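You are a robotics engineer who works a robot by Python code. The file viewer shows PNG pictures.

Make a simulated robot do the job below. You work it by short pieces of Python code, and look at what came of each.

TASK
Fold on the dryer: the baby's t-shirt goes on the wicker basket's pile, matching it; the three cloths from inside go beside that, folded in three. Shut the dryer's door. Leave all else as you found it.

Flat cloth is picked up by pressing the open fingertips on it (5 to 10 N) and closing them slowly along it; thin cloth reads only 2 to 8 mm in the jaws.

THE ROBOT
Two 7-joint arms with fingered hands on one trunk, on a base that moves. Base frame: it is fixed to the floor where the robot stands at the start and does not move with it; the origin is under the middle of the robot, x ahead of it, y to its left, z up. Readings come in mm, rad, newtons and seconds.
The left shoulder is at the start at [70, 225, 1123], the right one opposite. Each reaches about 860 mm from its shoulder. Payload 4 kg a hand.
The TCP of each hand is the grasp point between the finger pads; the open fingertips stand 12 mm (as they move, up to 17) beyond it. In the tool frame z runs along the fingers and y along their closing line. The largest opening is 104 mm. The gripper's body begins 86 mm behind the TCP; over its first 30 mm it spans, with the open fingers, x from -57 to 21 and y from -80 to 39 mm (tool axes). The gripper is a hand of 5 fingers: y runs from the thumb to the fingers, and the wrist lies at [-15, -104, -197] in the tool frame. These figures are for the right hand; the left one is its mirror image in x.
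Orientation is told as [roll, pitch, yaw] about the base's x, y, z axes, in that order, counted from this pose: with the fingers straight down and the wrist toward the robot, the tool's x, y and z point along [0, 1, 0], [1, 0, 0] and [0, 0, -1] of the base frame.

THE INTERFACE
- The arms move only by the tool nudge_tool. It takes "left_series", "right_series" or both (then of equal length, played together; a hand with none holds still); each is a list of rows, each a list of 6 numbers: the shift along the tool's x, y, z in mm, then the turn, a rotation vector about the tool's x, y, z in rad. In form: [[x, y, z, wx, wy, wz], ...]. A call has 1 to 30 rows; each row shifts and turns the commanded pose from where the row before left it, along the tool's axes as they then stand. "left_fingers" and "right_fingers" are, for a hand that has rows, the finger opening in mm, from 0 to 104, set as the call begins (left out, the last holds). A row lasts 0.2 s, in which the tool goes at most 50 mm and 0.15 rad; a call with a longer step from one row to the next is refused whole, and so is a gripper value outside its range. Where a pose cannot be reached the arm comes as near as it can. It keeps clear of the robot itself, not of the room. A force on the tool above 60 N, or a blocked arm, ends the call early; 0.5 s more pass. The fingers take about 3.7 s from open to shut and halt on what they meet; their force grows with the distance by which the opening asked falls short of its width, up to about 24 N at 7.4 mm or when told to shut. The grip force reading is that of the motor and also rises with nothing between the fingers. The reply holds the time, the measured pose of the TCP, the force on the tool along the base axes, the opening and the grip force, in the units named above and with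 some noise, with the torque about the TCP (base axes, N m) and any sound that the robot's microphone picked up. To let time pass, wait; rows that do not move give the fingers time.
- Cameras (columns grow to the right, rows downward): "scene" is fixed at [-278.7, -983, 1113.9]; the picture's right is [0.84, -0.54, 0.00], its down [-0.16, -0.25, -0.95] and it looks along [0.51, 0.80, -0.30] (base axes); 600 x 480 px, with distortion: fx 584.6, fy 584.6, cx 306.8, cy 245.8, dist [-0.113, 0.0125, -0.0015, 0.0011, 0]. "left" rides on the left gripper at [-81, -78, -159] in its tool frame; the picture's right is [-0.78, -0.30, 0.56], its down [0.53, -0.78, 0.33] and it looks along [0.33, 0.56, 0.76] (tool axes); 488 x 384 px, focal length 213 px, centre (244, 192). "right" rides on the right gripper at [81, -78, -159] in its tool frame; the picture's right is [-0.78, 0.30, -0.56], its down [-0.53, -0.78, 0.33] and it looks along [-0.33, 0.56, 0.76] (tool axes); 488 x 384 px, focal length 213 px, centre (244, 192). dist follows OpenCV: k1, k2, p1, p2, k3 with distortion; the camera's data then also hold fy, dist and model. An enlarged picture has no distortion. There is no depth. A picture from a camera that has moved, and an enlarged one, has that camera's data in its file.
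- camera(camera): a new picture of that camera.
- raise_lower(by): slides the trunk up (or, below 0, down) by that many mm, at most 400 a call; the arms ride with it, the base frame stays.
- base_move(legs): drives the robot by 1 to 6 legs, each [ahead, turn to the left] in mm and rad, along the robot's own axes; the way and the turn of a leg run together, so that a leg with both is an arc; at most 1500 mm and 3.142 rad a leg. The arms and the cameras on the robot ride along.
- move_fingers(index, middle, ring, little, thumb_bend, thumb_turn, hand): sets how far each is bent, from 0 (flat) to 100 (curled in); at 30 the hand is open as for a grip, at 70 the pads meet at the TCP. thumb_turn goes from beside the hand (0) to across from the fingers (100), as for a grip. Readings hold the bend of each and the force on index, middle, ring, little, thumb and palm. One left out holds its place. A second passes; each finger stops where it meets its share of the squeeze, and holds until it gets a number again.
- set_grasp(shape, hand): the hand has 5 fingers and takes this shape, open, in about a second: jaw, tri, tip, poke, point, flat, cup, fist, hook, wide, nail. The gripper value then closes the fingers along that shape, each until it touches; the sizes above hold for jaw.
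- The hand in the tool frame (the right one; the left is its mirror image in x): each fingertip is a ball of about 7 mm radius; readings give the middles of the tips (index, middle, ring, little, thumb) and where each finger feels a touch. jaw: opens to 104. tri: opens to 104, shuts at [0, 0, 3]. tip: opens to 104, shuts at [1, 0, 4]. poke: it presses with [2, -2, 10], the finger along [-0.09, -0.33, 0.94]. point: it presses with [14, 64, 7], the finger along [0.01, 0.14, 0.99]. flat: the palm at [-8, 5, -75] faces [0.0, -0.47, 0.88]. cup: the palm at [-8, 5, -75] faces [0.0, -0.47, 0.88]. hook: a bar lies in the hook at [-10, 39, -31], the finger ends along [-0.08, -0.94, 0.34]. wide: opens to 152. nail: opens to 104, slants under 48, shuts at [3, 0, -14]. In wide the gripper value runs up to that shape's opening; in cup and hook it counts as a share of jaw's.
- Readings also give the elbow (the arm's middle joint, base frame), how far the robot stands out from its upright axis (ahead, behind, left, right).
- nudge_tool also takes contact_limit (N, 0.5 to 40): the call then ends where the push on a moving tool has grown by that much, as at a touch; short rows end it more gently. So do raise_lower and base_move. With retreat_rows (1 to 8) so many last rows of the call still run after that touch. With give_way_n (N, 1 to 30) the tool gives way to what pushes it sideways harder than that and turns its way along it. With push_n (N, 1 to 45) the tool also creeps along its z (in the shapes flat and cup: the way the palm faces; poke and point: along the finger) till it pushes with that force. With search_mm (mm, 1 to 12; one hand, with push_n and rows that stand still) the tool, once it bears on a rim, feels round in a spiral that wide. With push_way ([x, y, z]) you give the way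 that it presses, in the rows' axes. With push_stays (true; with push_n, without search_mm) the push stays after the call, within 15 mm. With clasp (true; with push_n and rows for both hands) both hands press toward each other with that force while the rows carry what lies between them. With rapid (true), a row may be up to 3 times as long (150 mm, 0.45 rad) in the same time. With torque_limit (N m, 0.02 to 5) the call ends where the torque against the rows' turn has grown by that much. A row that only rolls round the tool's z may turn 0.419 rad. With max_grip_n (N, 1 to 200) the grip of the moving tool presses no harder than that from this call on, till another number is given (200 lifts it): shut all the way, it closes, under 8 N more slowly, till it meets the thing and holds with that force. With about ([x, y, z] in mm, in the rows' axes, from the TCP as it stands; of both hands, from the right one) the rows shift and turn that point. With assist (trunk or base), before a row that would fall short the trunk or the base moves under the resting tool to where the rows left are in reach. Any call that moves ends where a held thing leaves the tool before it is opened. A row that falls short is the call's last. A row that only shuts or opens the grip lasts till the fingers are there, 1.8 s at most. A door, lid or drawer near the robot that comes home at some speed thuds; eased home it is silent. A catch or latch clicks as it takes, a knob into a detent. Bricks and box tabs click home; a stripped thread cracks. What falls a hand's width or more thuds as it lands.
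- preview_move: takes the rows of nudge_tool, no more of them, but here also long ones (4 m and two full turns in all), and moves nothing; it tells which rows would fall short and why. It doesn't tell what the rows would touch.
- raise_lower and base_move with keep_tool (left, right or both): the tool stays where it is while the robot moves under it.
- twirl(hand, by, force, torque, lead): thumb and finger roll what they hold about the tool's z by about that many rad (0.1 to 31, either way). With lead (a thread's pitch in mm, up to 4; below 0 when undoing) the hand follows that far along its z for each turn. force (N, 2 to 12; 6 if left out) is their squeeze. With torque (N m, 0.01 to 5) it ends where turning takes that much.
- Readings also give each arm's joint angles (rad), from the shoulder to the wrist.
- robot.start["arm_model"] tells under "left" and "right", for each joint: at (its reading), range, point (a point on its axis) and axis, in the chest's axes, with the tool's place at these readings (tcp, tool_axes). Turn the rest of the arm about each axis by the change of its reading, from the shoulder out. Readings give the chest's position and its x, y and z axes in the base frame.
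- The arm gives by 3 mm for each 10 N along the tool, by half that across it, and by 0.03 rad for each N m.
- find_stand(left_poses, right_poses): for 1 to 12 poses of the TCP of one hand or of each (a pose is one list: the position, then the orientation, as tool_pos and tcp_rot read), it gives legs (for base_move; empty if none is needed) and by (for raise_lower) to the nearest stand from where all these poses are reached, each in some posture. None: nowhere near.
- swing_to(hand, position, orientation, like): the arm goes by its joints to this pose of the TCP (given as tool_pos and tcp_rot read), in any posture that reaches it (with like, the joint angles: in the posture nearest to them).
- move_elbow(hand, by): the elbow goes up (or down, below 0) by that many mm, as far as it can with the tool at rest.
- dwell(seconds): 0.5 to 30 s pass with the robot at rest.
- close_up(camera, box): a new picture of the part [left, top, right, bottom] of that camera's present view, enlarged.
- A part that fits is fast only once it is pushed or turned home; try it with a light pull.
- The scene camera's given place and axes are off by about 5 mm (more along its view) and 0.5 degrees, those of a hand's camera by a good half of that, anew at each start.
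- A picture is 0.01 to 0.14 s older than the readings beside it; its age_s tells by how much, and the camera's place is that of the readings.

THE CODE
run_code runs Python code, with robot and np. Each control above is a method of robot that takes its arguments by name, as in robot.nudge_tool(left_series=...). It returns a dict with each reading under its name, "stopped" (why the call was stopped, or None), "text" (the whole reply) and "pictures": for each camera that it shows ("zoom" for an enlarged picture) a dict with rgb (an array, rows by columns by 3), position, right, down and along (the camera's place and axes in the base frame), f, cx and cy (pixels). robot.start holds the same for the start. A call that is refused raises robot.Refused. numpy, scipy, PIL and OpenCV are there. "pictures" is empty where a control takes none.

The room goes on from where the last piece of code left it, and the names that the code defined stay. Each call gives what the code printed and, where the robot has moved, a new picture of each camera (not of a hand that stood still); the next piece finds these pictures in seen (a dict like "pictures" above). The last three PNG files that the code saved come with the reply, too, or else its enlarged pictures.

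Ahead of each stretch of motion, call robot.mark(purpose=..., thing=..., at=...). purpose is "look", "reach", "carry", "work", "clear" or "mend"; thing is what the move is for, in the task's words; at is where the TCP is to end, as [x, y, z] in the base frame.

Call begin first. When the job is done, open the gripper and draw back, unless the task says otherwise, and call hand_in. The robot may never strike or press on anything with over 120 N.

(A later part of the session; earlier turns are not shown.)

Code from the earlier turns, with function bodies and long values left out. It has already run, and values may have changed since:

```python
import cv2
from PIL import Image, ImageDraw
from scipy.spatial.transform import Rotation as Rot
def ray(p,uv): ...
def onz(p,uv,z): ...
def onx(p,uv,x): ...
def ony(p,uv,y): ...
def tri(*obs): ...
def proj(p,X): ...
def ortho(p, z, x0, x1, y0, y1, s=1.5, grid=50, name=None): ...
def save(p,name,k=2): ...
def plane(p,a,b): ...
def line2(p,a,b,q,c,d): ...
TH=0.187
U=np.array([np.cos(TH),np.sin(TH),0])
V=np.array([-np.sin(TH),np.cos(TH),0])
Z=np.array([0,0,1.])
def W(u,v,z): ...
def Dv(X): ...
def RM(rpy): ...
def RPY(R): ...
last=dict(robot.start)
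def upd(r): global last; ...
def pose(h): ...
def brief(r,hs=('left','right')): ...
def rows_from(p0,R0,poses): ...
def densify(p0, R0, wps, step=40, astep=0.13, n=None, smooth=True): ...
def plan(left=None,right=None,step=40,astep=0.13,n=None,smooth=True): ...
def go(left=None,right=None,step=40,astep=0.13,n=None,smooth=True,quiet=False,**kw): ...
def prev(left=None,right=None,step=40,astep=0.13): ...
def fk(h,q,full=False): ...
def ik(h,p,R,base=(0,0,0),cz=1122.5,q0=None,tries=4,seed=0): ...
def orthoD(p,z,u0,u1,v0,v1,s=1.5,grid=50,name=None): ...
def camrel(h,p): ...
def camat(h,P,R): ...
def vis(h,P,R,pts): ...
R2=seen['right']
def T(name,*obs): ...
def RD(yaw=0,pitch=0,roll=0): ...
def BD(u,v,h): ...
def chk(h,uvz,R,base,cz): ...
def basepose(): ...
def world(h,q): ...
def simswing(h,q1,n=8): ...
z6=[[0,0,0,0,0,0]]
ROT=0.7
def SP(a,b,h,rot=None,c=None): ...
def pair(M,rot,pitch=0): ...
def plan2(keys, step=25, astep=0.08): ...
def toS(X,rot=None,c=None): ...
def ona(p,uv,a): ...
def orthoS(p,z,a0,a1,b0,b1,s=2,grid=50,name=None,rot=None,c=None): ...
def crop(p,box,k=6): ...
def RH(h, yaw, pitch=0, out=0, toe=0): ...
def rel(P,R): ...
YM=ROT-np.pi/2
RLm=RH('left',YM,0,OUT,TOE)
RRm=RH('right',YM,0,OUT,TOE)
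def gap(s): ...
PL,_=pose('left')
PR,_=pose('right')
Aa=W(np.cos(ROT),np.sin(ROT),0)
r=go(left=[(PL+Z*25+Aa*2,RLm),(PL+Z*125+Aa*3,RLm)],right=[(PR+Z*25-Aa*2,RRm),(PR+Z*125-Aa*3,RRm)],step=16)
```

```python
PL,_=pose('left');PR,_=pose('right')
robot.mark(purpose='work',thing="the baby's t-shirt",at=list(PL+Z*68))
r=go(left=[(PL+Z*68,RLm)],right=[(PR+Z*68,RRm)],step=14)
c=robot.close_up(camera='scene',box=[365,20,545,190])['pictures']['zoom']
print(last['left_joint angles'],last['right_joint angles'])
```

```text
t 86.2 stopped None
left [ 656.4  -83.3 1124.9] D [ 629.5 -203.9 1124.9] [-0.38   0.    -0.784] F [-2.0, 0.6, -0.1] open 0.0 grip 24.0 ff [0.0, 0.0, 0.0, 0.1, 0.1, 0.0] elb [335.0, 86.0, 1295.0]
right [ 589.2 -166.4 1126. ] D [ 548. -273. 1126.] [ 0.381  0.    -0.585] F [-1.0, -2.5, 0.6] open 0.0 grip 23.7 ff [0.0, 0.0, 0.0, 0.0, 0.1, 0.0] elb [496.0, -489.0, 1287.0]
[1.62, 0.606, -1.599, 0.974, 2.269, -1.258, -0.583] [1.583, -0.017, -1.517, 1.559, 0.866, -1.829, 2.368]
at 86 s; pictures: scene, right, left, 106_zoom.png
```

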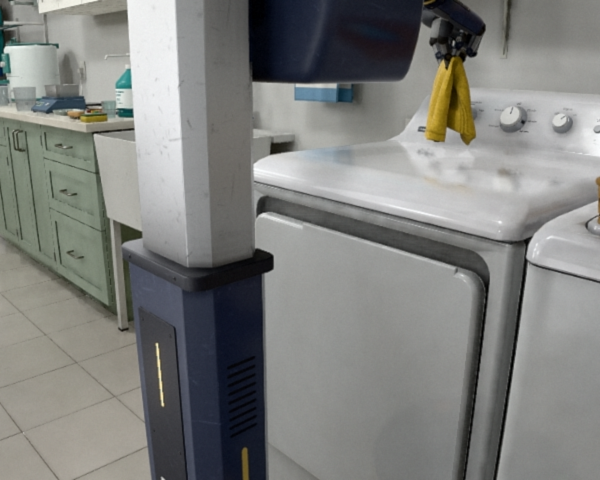

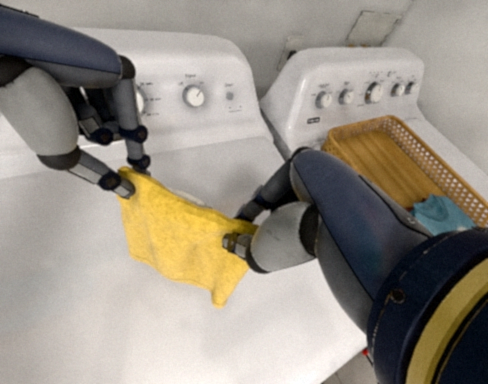

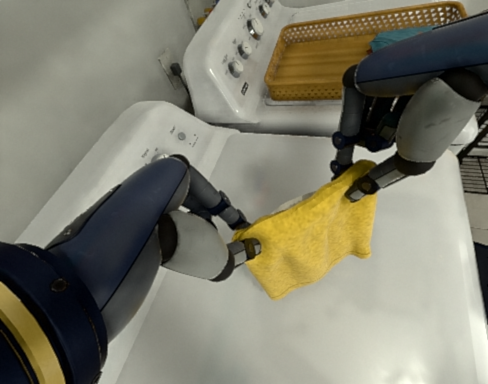

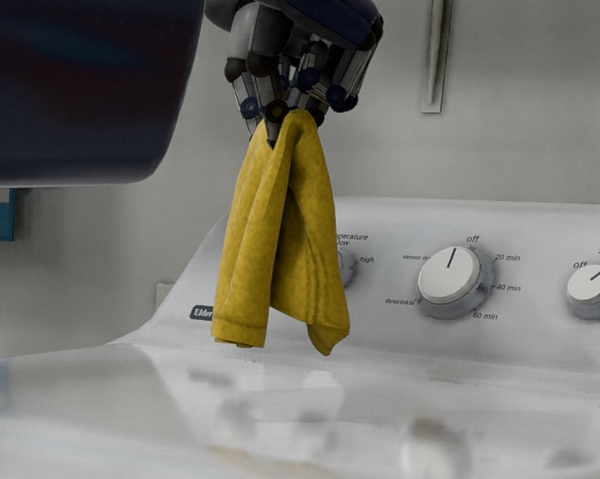

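```python
def pframe(M,yaw,pitch=0): return np.array(M,float),Rot.from_euler('z',yaw+TH).as_matrix()@Rot.from_euler('y',pitch).as_matrix()
def hold(yaw,pitch=0):
    # remember both hands in the frame of the held bar
    global REL
    M=(pose('left')[0]+pose('right')[0])/2;_,F=pframe(M,yaw,pitch)
    REL={h:(F.T@(pose(h)[0]-M),F.T@pose(h)[1]) for h in('left','right')};return M
def hp(h,M,yaw,pitch=0):
    M,F=pframe(M,yaw,pitch);return M+F@REL[h][0],F@REL[h][1]
def plan3(keys,step=25,astep=.09):
    K=np.array([np.r_[k[0],k[1],k[2] if len(k)>2 else 0] for k in keys]);w=np.linalg.norm(REL['left'][0])
    d=np.diff(K,axis=0);c=np.r_[0,np.cumsum(np.maximum(np.maximum((np.linalg.norm(d[:,:3],axis=1)+w*abs(d[:,3]))/step,np.hypot(d[:,3],d[:,4])/astep),1e-3))]
    n=int(np.ceil(c[-1]));t=np.linspace(0,c[-1],n+1)
    Q=np.stack([np.interp(t,c,K[:,j]) for j in range(5)],1);Q[1:-1]=.25*Q[:-2]+.5*Q[1:-1]+.25*Q[2:]
    return {h+'_series':rows_from(*pose(h),[hp(h,q[:3],q[3],q[4]) for q in Q[1:]]) for h in('left','right')}
def mid(): return (pose('left')[0]+pose('right')[0])/2
M0=hold(YM);print(REL['left'][0],REL['right'][0])
bp=basepose();HD=-0.6
def preturn(uvz,yaw,hd):
    d=bp[2]-hd;q=np.array(uvz[:2])-bp[:2];q=np.array([[np.cos(d),-np.sin(d)],[np.sin(d),np.cos(d)]])@q+bp[:2];return W(q[0],q[1],uvz[2]),yaw+d
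Mt,yt=preturn((505,-800,1190),0,HD);print(Dv(Mt),yt)
s=plan3([(M0,YM),((M0+Mt)/2+Z*15-U*25,(YM+yt)/2),(Mt,yt)],step=25,astep=.1);print(len(s['left_series']),gap(s))
r=robot.preview_move(**s);print(r['text'][:500])
```

```text
[-0.203 53.435 -0.55 ] [  0.203 -53.435   0.55 ]
[ 656.241 -429.752 1190.   ] 0.614
15 [27. 27. 27. 27. 27. 27. 27. 27. 27. 27. 27. 27. 27. 27. 27.]
every row is in reach
left fingertips at the last pose, as now bent (base frame): [[690.0, -264.0, 1186.0], [664.0, -242.0, 1240.0], [652.0, -230.0, 1241.0], [642.0, -221.0, 1241.0], [677.0, -276.0, 1187.0]]
right fingertips at the last pose, as now bent (base frame): [[763.0, -332.0, 1187.0], [785.0, -358.0, 1241.0], [797.0, -371.0, 1242.0], [807.0, -379.0, 1243.0], [752.0, -346.0, 1188.0]]
at 88 s; pictures: scene
```

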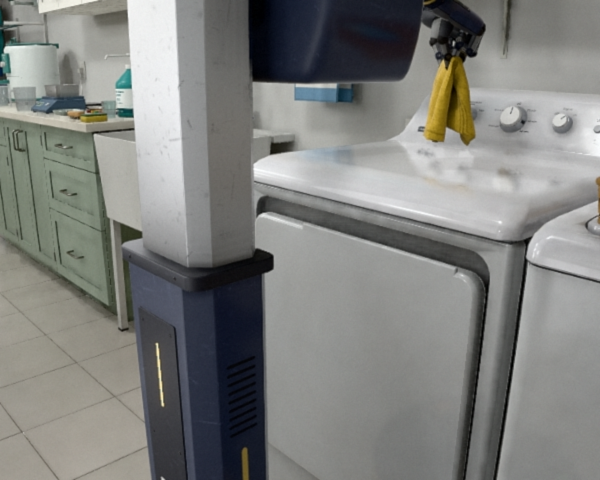

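```python
robot.mark(purpose='carry',thing="the baby's t-shirt",at=list(W(345,-747,998)))
r=upd(robot.nudge_tool(**s));brief(r)
assert not r['stopped']
r=upd(robot.base_move(legs=[[0,float(HD-bp[2])]]));brief(r);print(basepose(),r['left_joint angles'],r['right_joint angles'])
```

```text
t 91.6 stopped None
left [ 686.  -264.3 1188. ] D [ 624.9 -387.2 1188. ] [-0.379 -0.002  0.7  ] F [-1.3, 1.0, 1.7] open 0.0 grip 24.1 ff [0.0, 0.2, 0.1, 0.0, 0.0, 0.0] elb [357.0, -36.0, 1450.0]
right [ 763.6 -338.6 1189.4] D [ 687.3 -474.7 1189.4] [0.377 0.002 0.899] F [0.2, -1.8, 0.7] open 0.0 grip 24.1 ff [0.0, 0.1, 0.0, 0.0, 0.1, 0.1] elb [506.0, -623.0, 1288.0]
t 93.9 stopped None
left [ 630.5 -650.4 1187.7] D [ 498.6 -756.3 1187.7] [-0.379 -0.002  0.068] F [0.0, -1.4, 1.6] open 0.0 grip 24.5 ff [0.0, 0.1, 0.0, 0.0, 0.0, 0.1] elb [499.0, -273.0, 1449.0]
right [ 648.9 -755.8 1189.8] D [ 497.1 -863.3 1189.8] [0.379 0.002 0.267] F [-1.4, -1.6, 0.6] open 0.0 grip 24.1 ff [0.0, 0.0, 0.0, 0.0, 0.0, 0.1] elb [272.0, -834.0, 1288.0]
[  -7.008 -374.832   -0.626] [2.138, 0.195, -2.07, 1.557, 1.382, -1.079, 2.075] [1.567, 0.386, -1.178, 0.813, 1.798, -1.311, -0.183]
at 94 s; pictures: scene, right, left
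```

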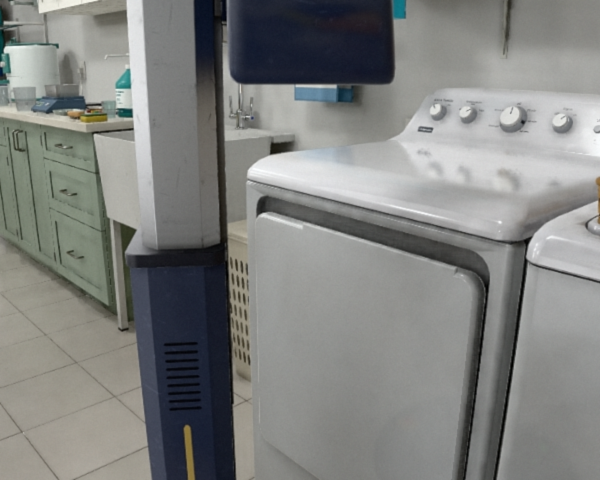

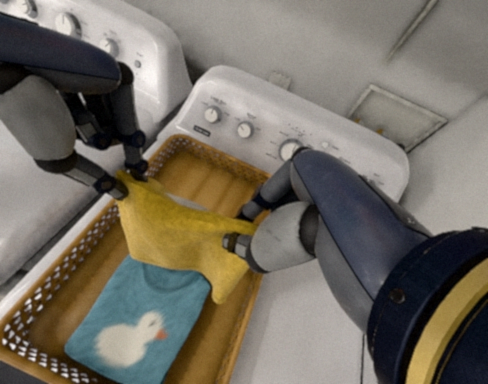

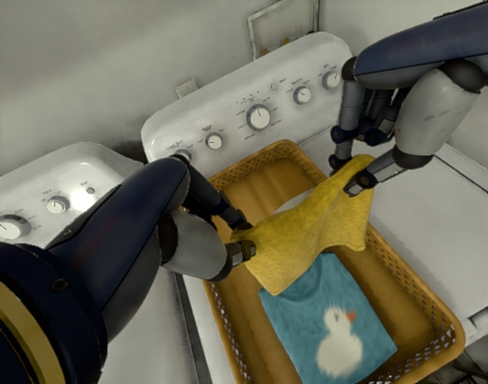

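```python
L4=seen['left'];R4=seen['right']
T('eye',(L4,(337,313)),(R4,(152,323)),(R2,(137,183)))
T('beak',(L4,(357,316)),(R4,(167,336)))
T('hem left',(L4,(275,295)),(R4,(131,257)))
T('hem right',(L4,(365,251)),(R4,(219,304)))
ims=[np.hstack([orthoD(p,z,260,860,-1000,-620,1.3,50) for p in (L4,R4,R2)]) for z in (962,990)]
Image.fromarray(ims[0]).save('a.png');Image.fromarray(ims[1]).save('b.png')
```

```text
eye D [ 402.9 -812.5  951.4] [8.0, 7.1, 2.5]
beak D [ 392.6 -839.6  966.5] [1.0, 1.0]
hem left D [ 459.8 -746.7 1037.5] [2.6, 2.6]
hem right D [ 454.8 -886.3 1037.6] [1.8, 1.8]
at 94 s; pictures: a.png, b.png
```

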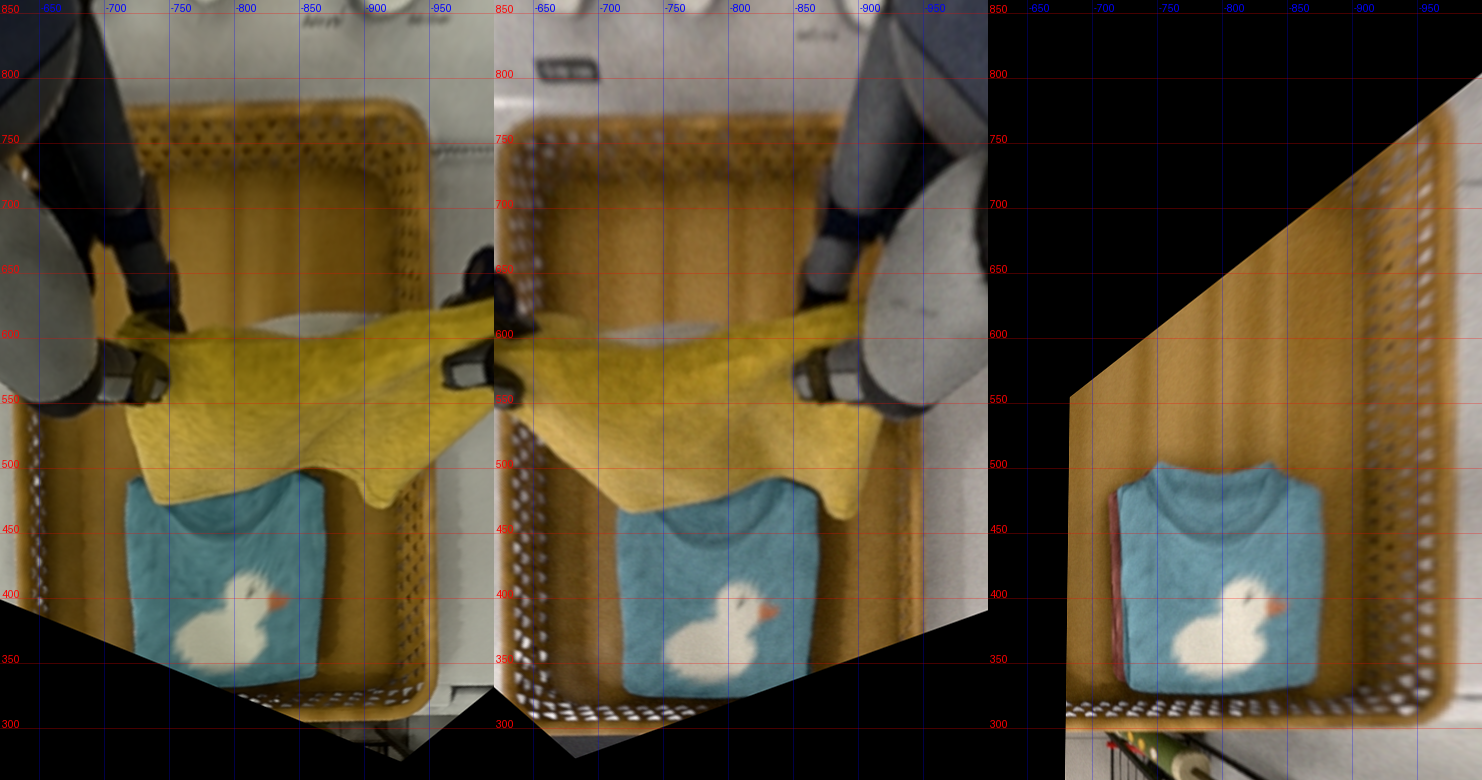

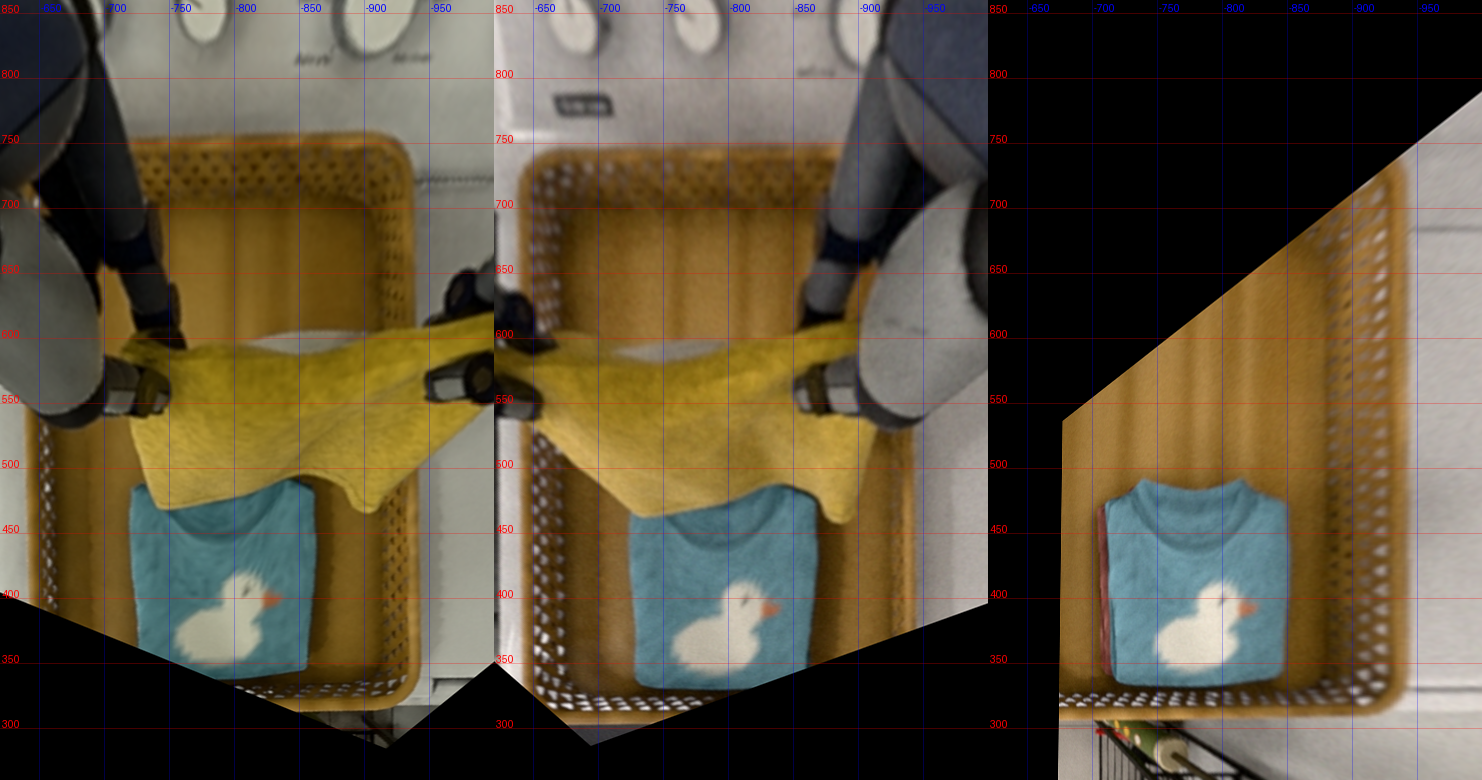

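```python
y0=basepose()[2]-HD
M0=mid();VP=-791
kk=[(M0,y0,0),(W(535,VP,1150),0,0),(W(535,VP,1122),0,0),(W(495,VP,1114),0,-.08),(W(450,VP,1103),0,-.18),(W(402,VP,1075),0,-.28),(W(366,VP,1036),0,-.33),(W(346,VP,1001),0,-.33)]
r=robot.preview_move(**plan3(kk,step=16));print(r['text'][:600])
assert 'every row is in reach' in r['text']
r=upd(robot.nudge_tool(**plan3(kk[:5],step=16)));brief(r);print(r['left_joint angles'],r['right_joint angles'])
```

```text
every row is in reach
left fingertips at the last pose, as now bent (base frame): [[480.0, -663.0, 999.0], [454.0, -634.0, 1050.0], [452.0, -616.0, 1050.0], [448.0, -604.0, 1050.0], [464.0, -660.0, 993.0]]
right fingertips at the last pose, as now bent (base frame): [[499.0, -761.0, 1000.0], [487.0, -798.0, 1050.0], [489.0, -816.0, 1051.0], [492.0, -828.0, 1052.0], [485.0, -766.0, 996.0]]
t 98.9 stopped None
left [ 577.8 -641.5 1103.1] D [ 448.5 -737.7 1103.1] [-0.361 -0.176  0.089] F [0.6, 0.2, 2.7] open 0.0 grip 23.8 ff [0.0, 0.0, 0.0, 0.0, 0.0, 0.0] elb [523.0, -297.0, 1382.0]
right [ 598.5 -746.1 1104.2] D [ 449.4 -844.4 1104.2] [ 0.363 -0.182  0.29 ] F [-2.2, -1.3, -0.5] open 0.0 grip 23.9 ff [0.1, 0.0, 0.0, 0.0, 0.0, 0.1] elb [187.0, -889.0, 1212.0]
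[1.906, 0.162, -1.995, 1.799, 0.929, -1.381, 2.419] [1.278, 0.679, -1.136, 1.333, 1.773, -0.983, -0.166]
at 99 s; pictures: scene, right, left
```

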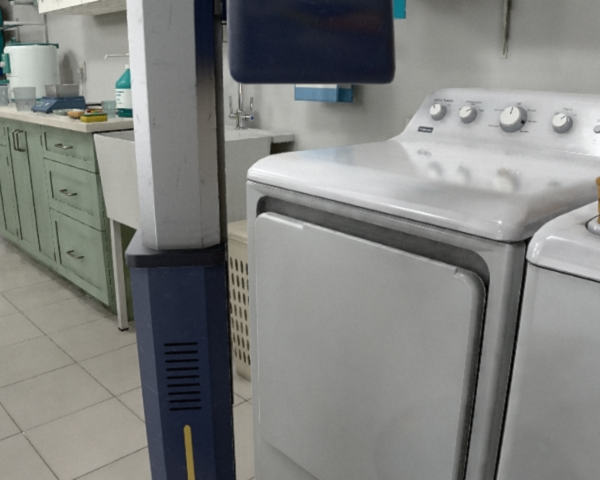

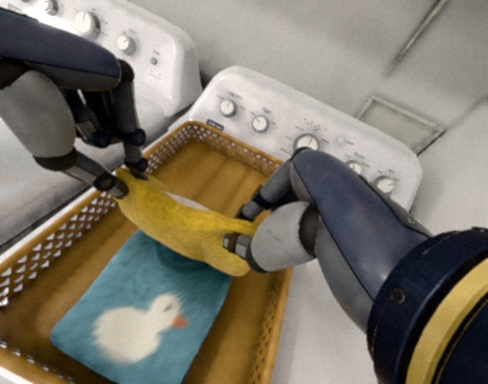

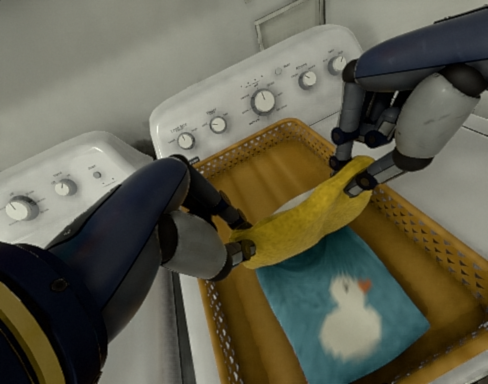

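```python
r=upd(robot.nudge_tool(**plan3([(mid(),0,-.18)]+kk[5:],step=14)));brief(r);print(r['left_joint angles'],r['right_joint angles'])
L5=robot.camera(camera='left')['pictures']['left'];R5=robot.camera(camera='right')['pictures']['right']
Image.fromarray(np.hstack([orthoD(p,985,280,620,-960,-640,2,50) for p in (L5,R5)])).save('a.png')
Image.fromarray(np.hstack([L5['rgb'],R5['rgb']])).resize((1756,691),Image.LANCZOS).save('b.png')
```

```text
t 102.3 stopped None
left [ 477.9 -659.9 1000.6] D [ 346.9 -737.2 1000.6] [-0.346 -0.33   0.077] F [-0.9, 1.3, 2.9] open 0.0 grip 24.0 ff [0.1, 0.1, 0.0, 0.1, 0.1, 0.0] elb [505.0, -362.0, 1225.9]
right [ 496.6 -764.9 1001.7] D [ 345.7 -843.9 1001.7] [ 0.349 -0.321  0.286] F [0.4, -1.0, 1.9] open 0.0 grip 23.8 ff [0.0, 0.0, 0.0, 0.0, 0.1, 0.0] elb [61.0, -913.0, 1166.0]
[1.419, -0.037, -1.901, 1.799, 0.459, -1.84, 2.473] [0.878, 0.997, -1.061, 1.662, 1.888, -0.658, -0.438]
at 103 s; pictures: scene, right, left, a.png, b.png
```

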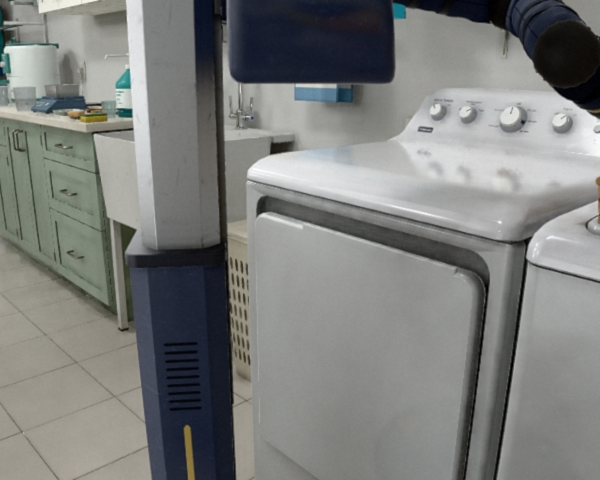

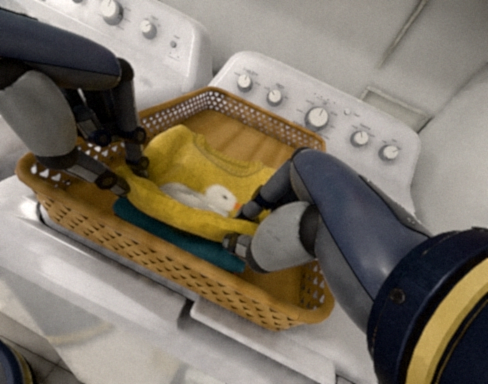

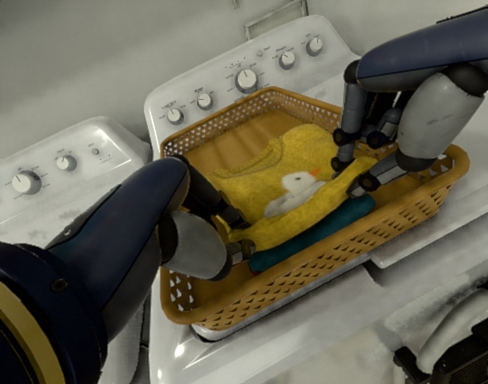

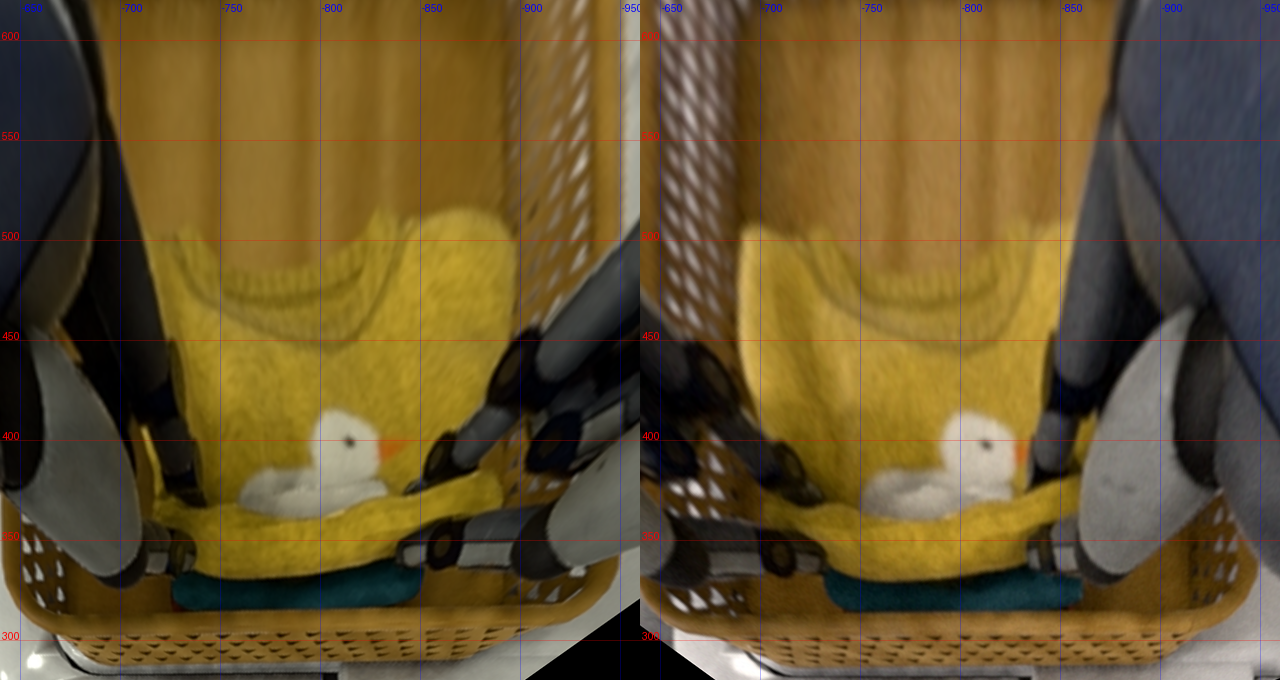

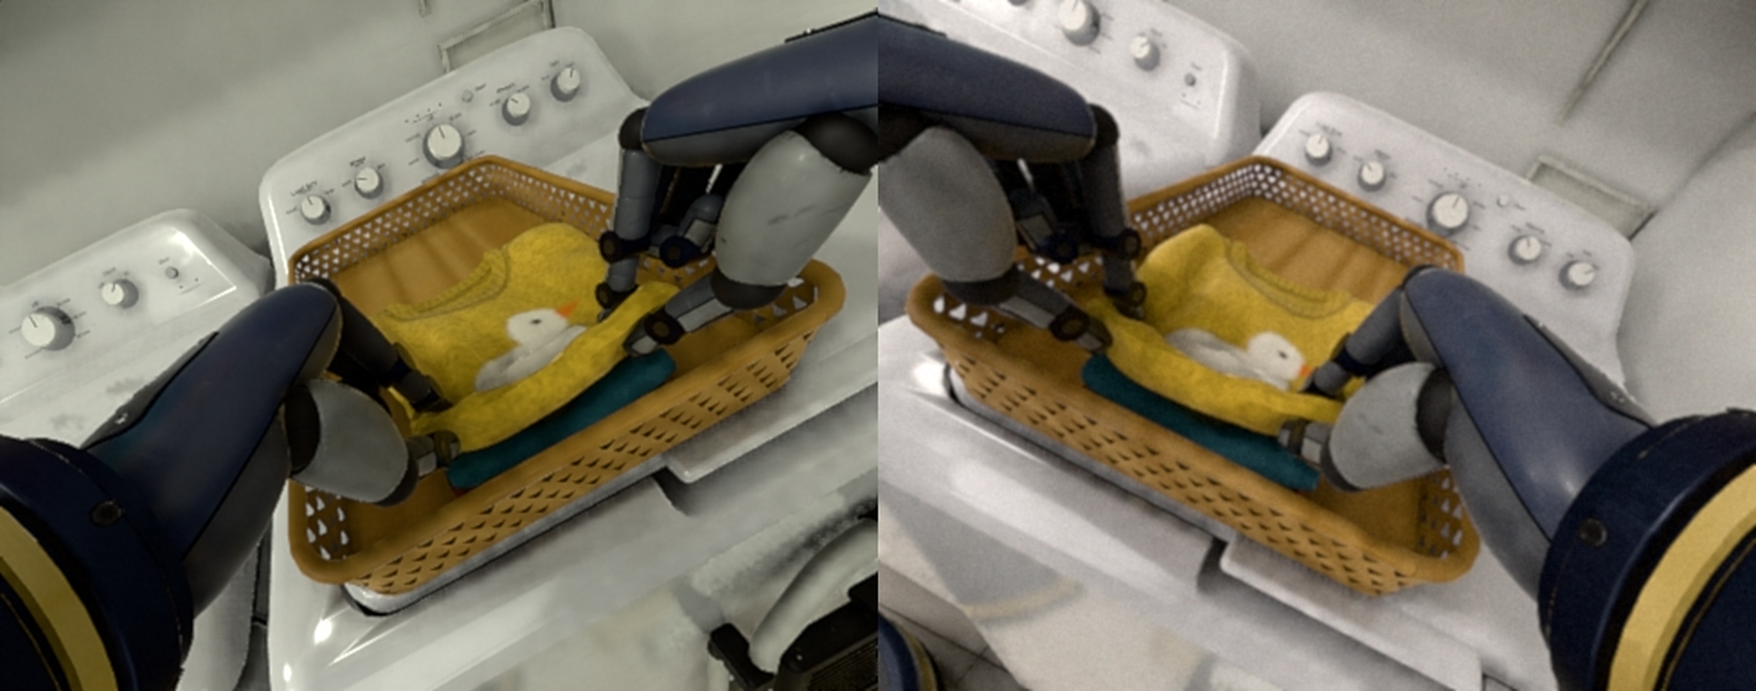

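```python
a=robot.close_up(camera='left',box=[195,100,395,280])['pictures']['zoom'];b_=robot.close_up(camera='right',box=[95,100,295,280])['pictures']['zoom']
T('eye',(L5,(297,178)),(R5,(226,197)))
T('collar R tip',(L5,(278,137)),(R5,(258,161)))
T('collar L tip',(L5,(217,171)),(R5,(198,135)))
T('collar mid',(L5,(254,160)),(R5,(226,159)))
Image.fromarray(np.hstack([a['rgb'],b_['rgb']])).resize((1756,691),Image.LANCZOS).save('b.png')
```

```text
eye D [ 399.5 -814.3  984.9] [0.5, 0.5]
collar R tip D [ 466.9 -827.8 1007.8] [0.1, 0.1]
collar L tip D [ 479.9 -733.7  995.7] [0.0, 0.0]
collar mid D [ 465.9 -786.4  991.2] [1.7, 1.7]
at 105 s; pictures: b.png
```

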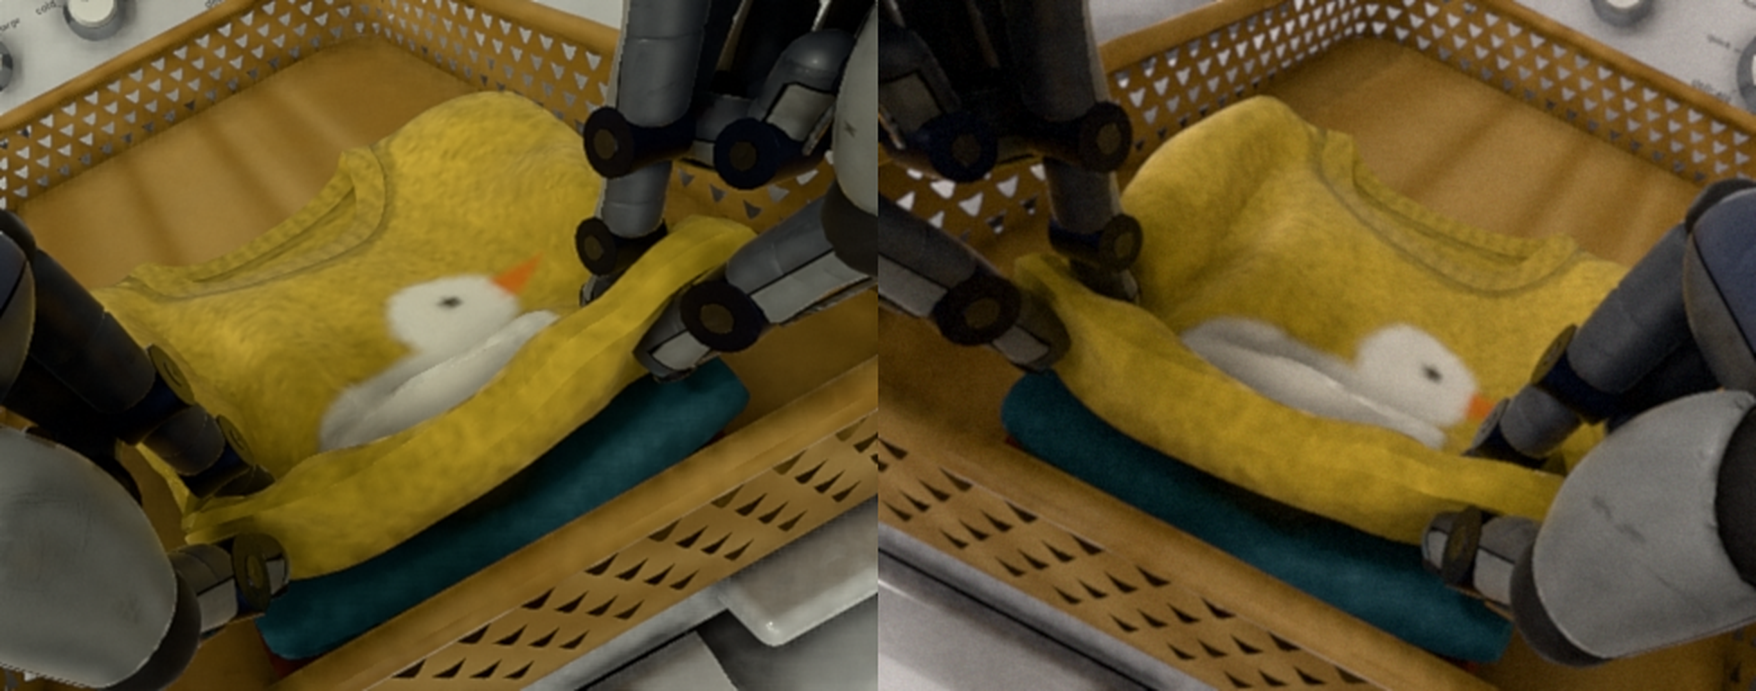

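```python
PL,RL=pose('left');PR,RR=pose('right')
robot.mark(purpose='clear',thing="the baby's t-shirt",at=list(PL+Z*125+U*35+V*20))
def rel2(P,R,sg):
    o=[(P+Z*k*1.5,R) for k in range(1,5)]+[(P+Z*10+R@[0,0,-4],R),(P+Z*16+R@[0,0,-12],R),(P+Z*30+R@[0,0,-20],R)]
    for k in range(1,5): o.append((P+Z*(30+19*k)+R@[0,0,-20]+U*10*k+V*sg*4*k,Rot.from_rotvec(V*.06*k).as_matrix()@R))
    return o
s=dict(left_series=rows_from(PL,RL,rel2(PL,RL,1)),right_series=rows_from(PR,RR,rel2(PR,RR,-1)))
r=robot.preview_move(**s);print(r['text'][:100]);assert 'every row is in reach' in r['text']
r=upd(robot.nudge_tool(**s,left_fingers=32,right_fingers=32));brief(r)
L6=robot.camera(camera='left')['pictures']['left'];R6=robot.camera(camera='right')['pictures']['right']
Image.fromarray(np.hstack([orthoD(p,990,280,620,-960,-640,2,50) for p in (L6,R6)])).save('a.png')
Image.fromarray(np.hstack([L6['rgb'],R6['rgb']])).resize((1756,691),Image.LANCZOS).save('b.png')
```

```text
every row is in reach
left fingertips at the last pose, as now bent (base frame): [[511.0, -633.0, 1
t 107.7 stopped None
left [ 507.3 -630.2 1124.2] D [ 381.3 -713.5 1124.2] [-0.377 -0.093  0.084] F [-0.9, 1.1, 1.0] open 31.0 grip 0.1 ff [0.0, 0.1, 0.0, 0.0, 0.1, 0.0] elb [542.0, -289.0, 1276.0]
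right [ 534.6 -781.4 1126.4] D [ 380.  -867.2 1126.4] [ 0.374 -0.087  0.281] F [-0.2, 0.3, 0.2] open 32.2 grip 0.1 ff [0.0, 0.0, 0.0, 0.0, 0.0, 0.0] elb [141.0, -913.0, 1227.0]
at 108 s; pictures: scene, right, left, a.png, b.png
```

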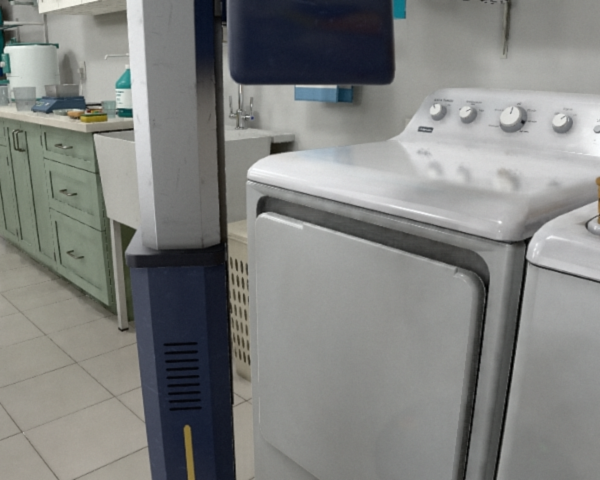

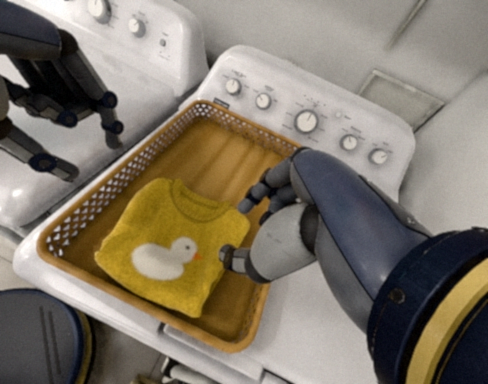

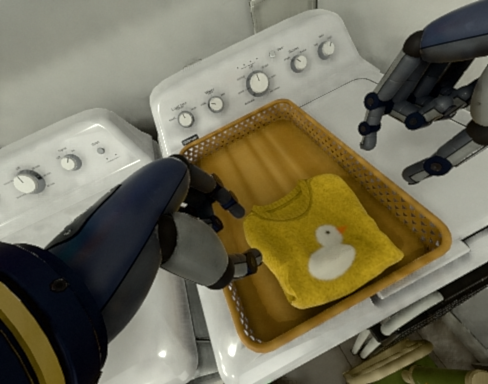

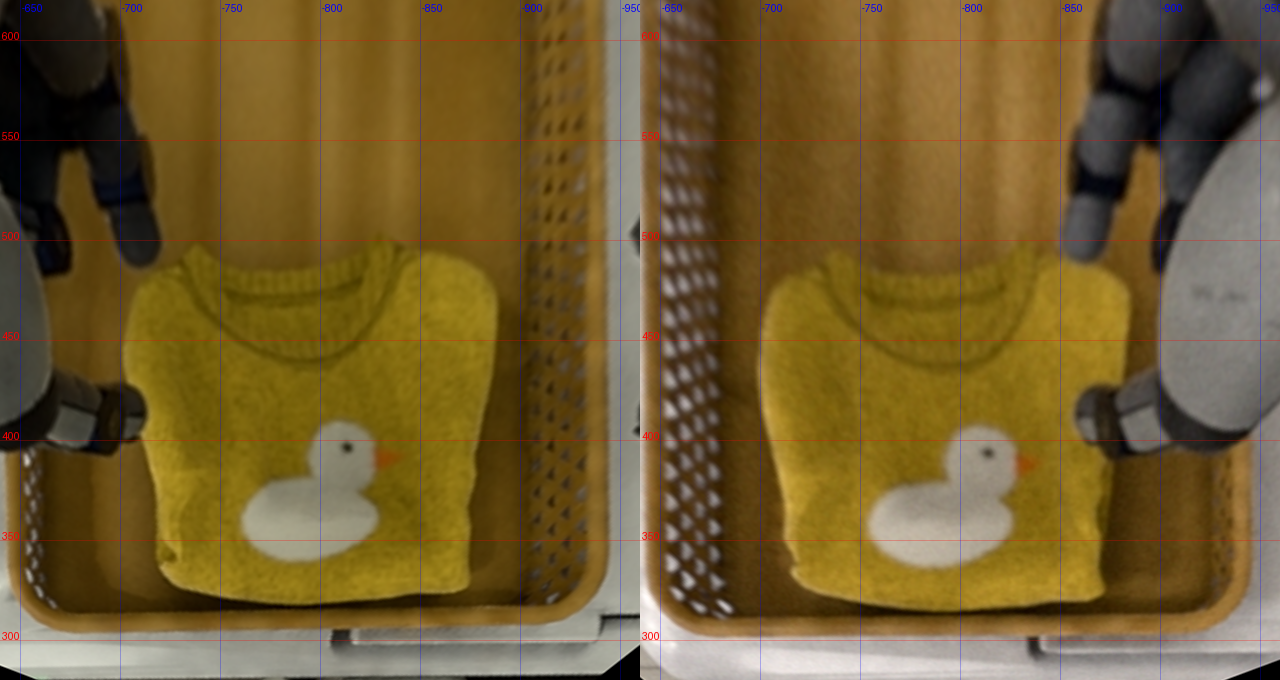

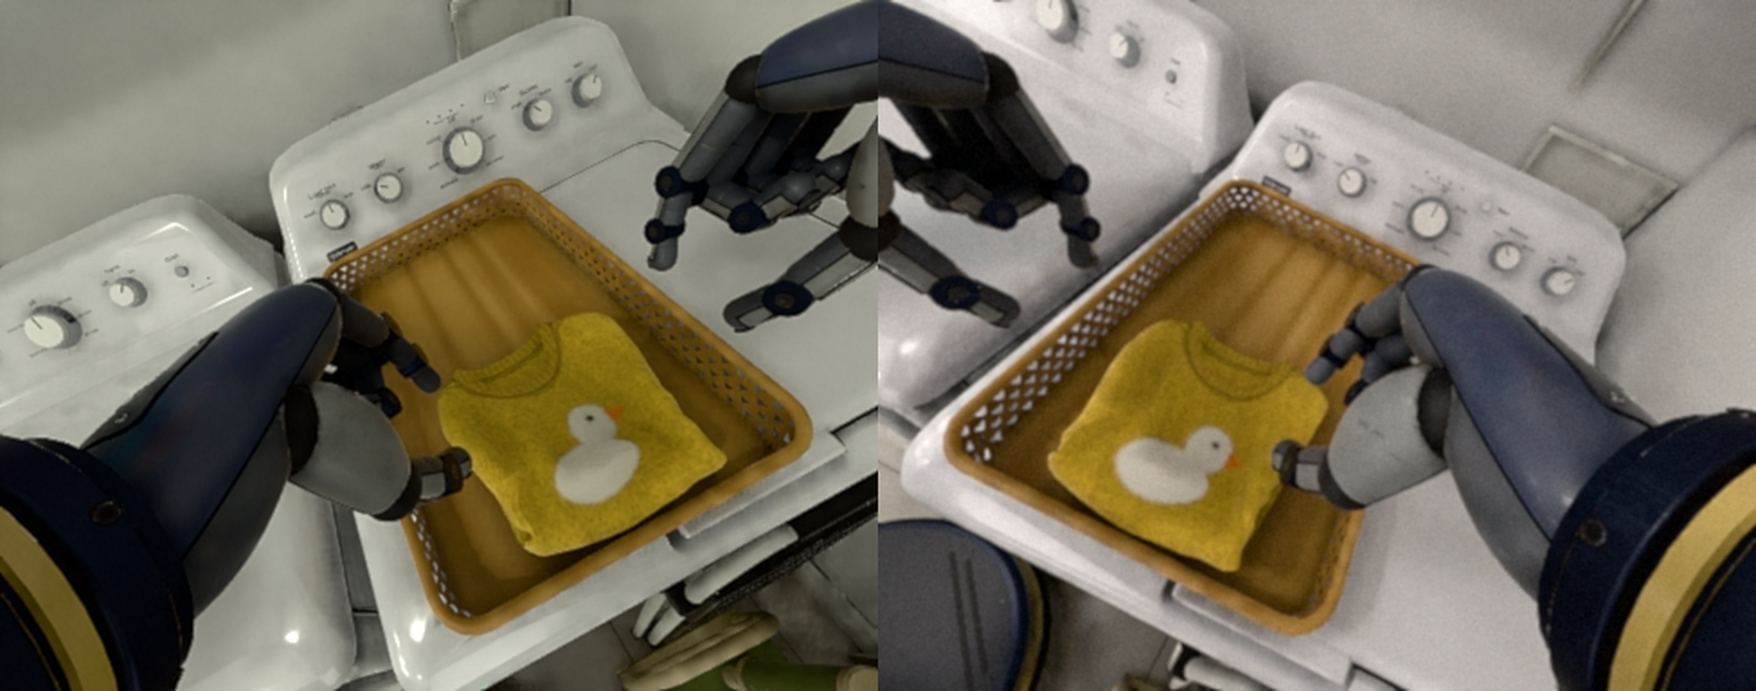

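```python
a=robot.close_up(camera='left',box=[230,150,420,320])['pictures']['zoom'];b_=robot.close_up(camera='right',box=[80,160,270,330])['pictures']['zoom']
def sweep(p,q,u0,u1,v0,v1,zs,s=1,win=15):
    sc=[]
    for z in zs:
        A=orthoD(p,z,u0,u1,v0,v1,s,0).astype(np.float32).mean(2);B=orthoD(q,z,u0,u1,v0,v1,s,0).astype(np.float32).mean(2)
        A=cv2.GaussianBlur(A,(0,0),.8)-cv2.GaussianBlur(A,(0,0),5);B=cv2.GaussianBlur(B,(0,0),.8)-cv2.GaussianBlur(B,(0,0),5)
        f=lambda x:cv2.GaussianBlur(x,(0,0),win/2.5)
        sc.append(f(A*B)/np.sqrt(f(A*A)*f(B*B)+1e-3))
    sc=np.array(sc);return np.array(zs)[sc.argmax(0)],sc.max(0)
# align the right camera's small offset first, with the duck's eye
X=T('eye',(L6,(328,232)),(R6,(187,247)))
b2=dict(b_);o,d=ray(R6,(187,247));o2,d2=ray(L6,(328,232));n=np.cross(d,d2);n/=np.linalg.norm(n);b2['position']=np.array(b_['position'])+n*((o2-o)@n)
H,Q=sweep(a,b2,310,510,-900,-690,np.arange(950,1035,2))
print(np.where(Q>.35,H,0)[10::15,10::15])
Image.fromarray(np.hstack([a['rgb'],b_['rgb']])).resize((1756,691),Image.LANCZOS).save('b.png')
```

```text
eye D [ 394.3 -813.6  991.5] [1.0, 1.0]
[[   0    0    0  988  970  966  966 1002 1018 1016  988  988  990  992]
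 [   0 1034  988  988  982  980  982  982  984  990  992  994  994 1002]
 [ 994  996  990  988  986  982  982  982  986  988  994 1000  996  994]
 [ 994  994  992  992  990  990  986  986  986  988  994 1000  998  996]
 [ 994  996  994  996  994  992  990  988  986  988  994 1002 1000 1010]
 [ 998 1004  996  996 1000  996  994  990  988  990    0    0    0    0]
 [   0 1012 1014 1000 1002  996  994  992  988  988 1034    0    0    0]
 [   0 1002 1004 1002 1002  996  994  990  988  988 1034    0    0    0]
 [1004 1004 1004 1006 1006 1002  994  992  990  988  998 1004  992  988]
 [1006 1004 1004 1006 1004 1004  996  990  994  994  994 1002 1002  986]
 [1006 1006 1008 1004 1004 1002  994  992  994  994  998 1000  998  986]
 [   0 1000 1000 1002 1002 1000  996  994  994  956  950  998  998    0]
 [1022 1030 1000  994  998 1002 1026  952  950  956  952  986    0 1016]]
at 108 s; pictures: b.png
```

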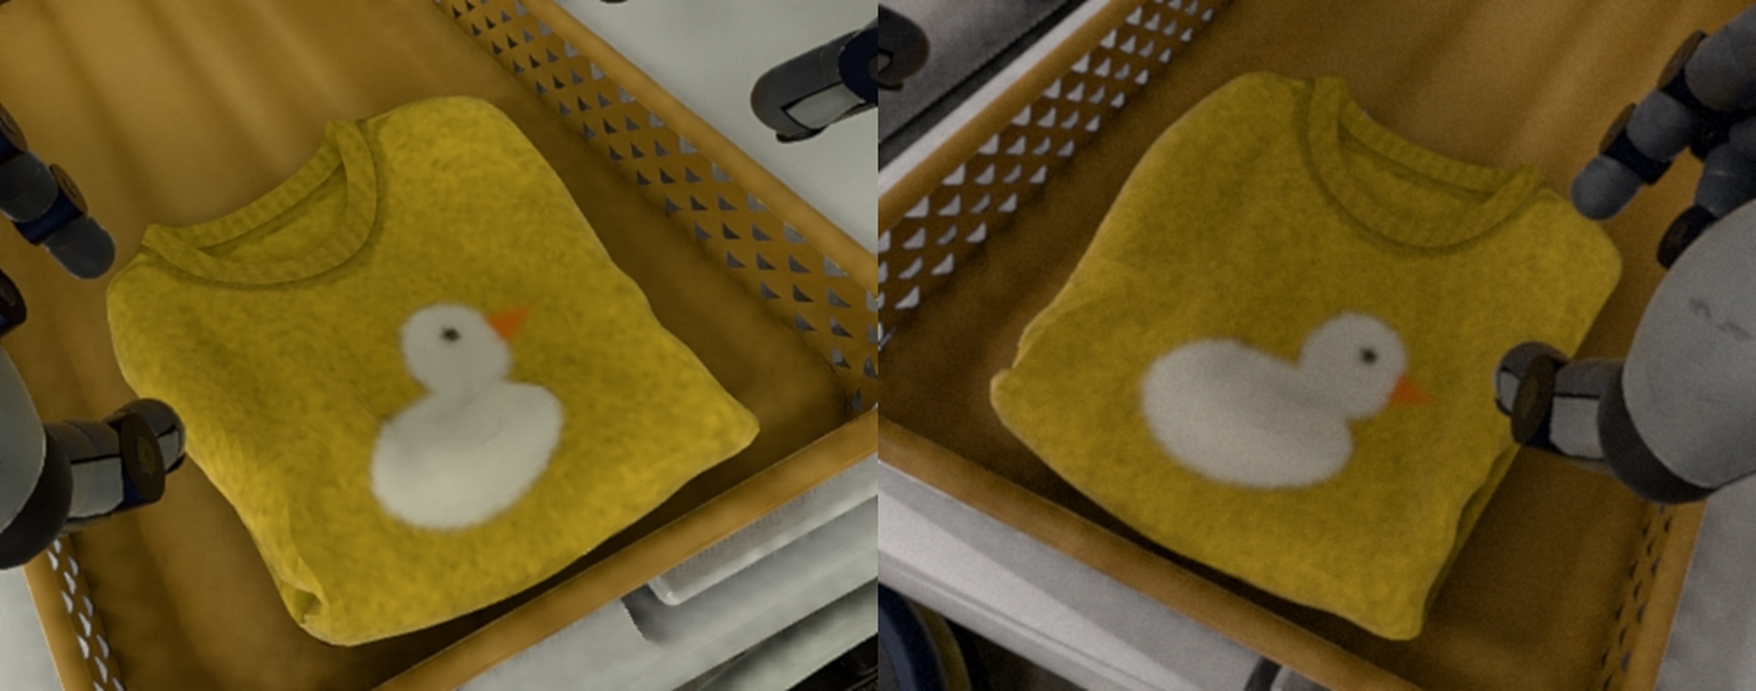

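```python
def onu(p,uv,u):
    o,d=ray(p,uv);t=(u-o@U)/(d@U);return o+t*d
def front(p,u,v0,v1,z0,z1,s=1.2,grid=50,name=None):
    q=dict(p);M=np.array([Z,V,U])
    for k in('position','right','down','along'): q[k]=M@np.array(p[k])
    return ortho(q,u,z0,z1,v0,v1,s,grid,name)
zd=robot.close_up(camera='scene',box=[235,160,535,480])['pictures']['zoom']
front(zd,316,-600,200,100,950,1.2,name='a.png')
zl1=robot.close_up(camera='scene',box=[240,180,330,252])['pictures']['zoom'];save(zl1,'b.png',1.5)
zl2=robot.close_up(camera='scene',box=[425,240,505,304])['pictures']['zoom'];save(zl2,'c.png',1.5)
```

```text
at 108 s; pictures: a.png, b.png, c.png
```

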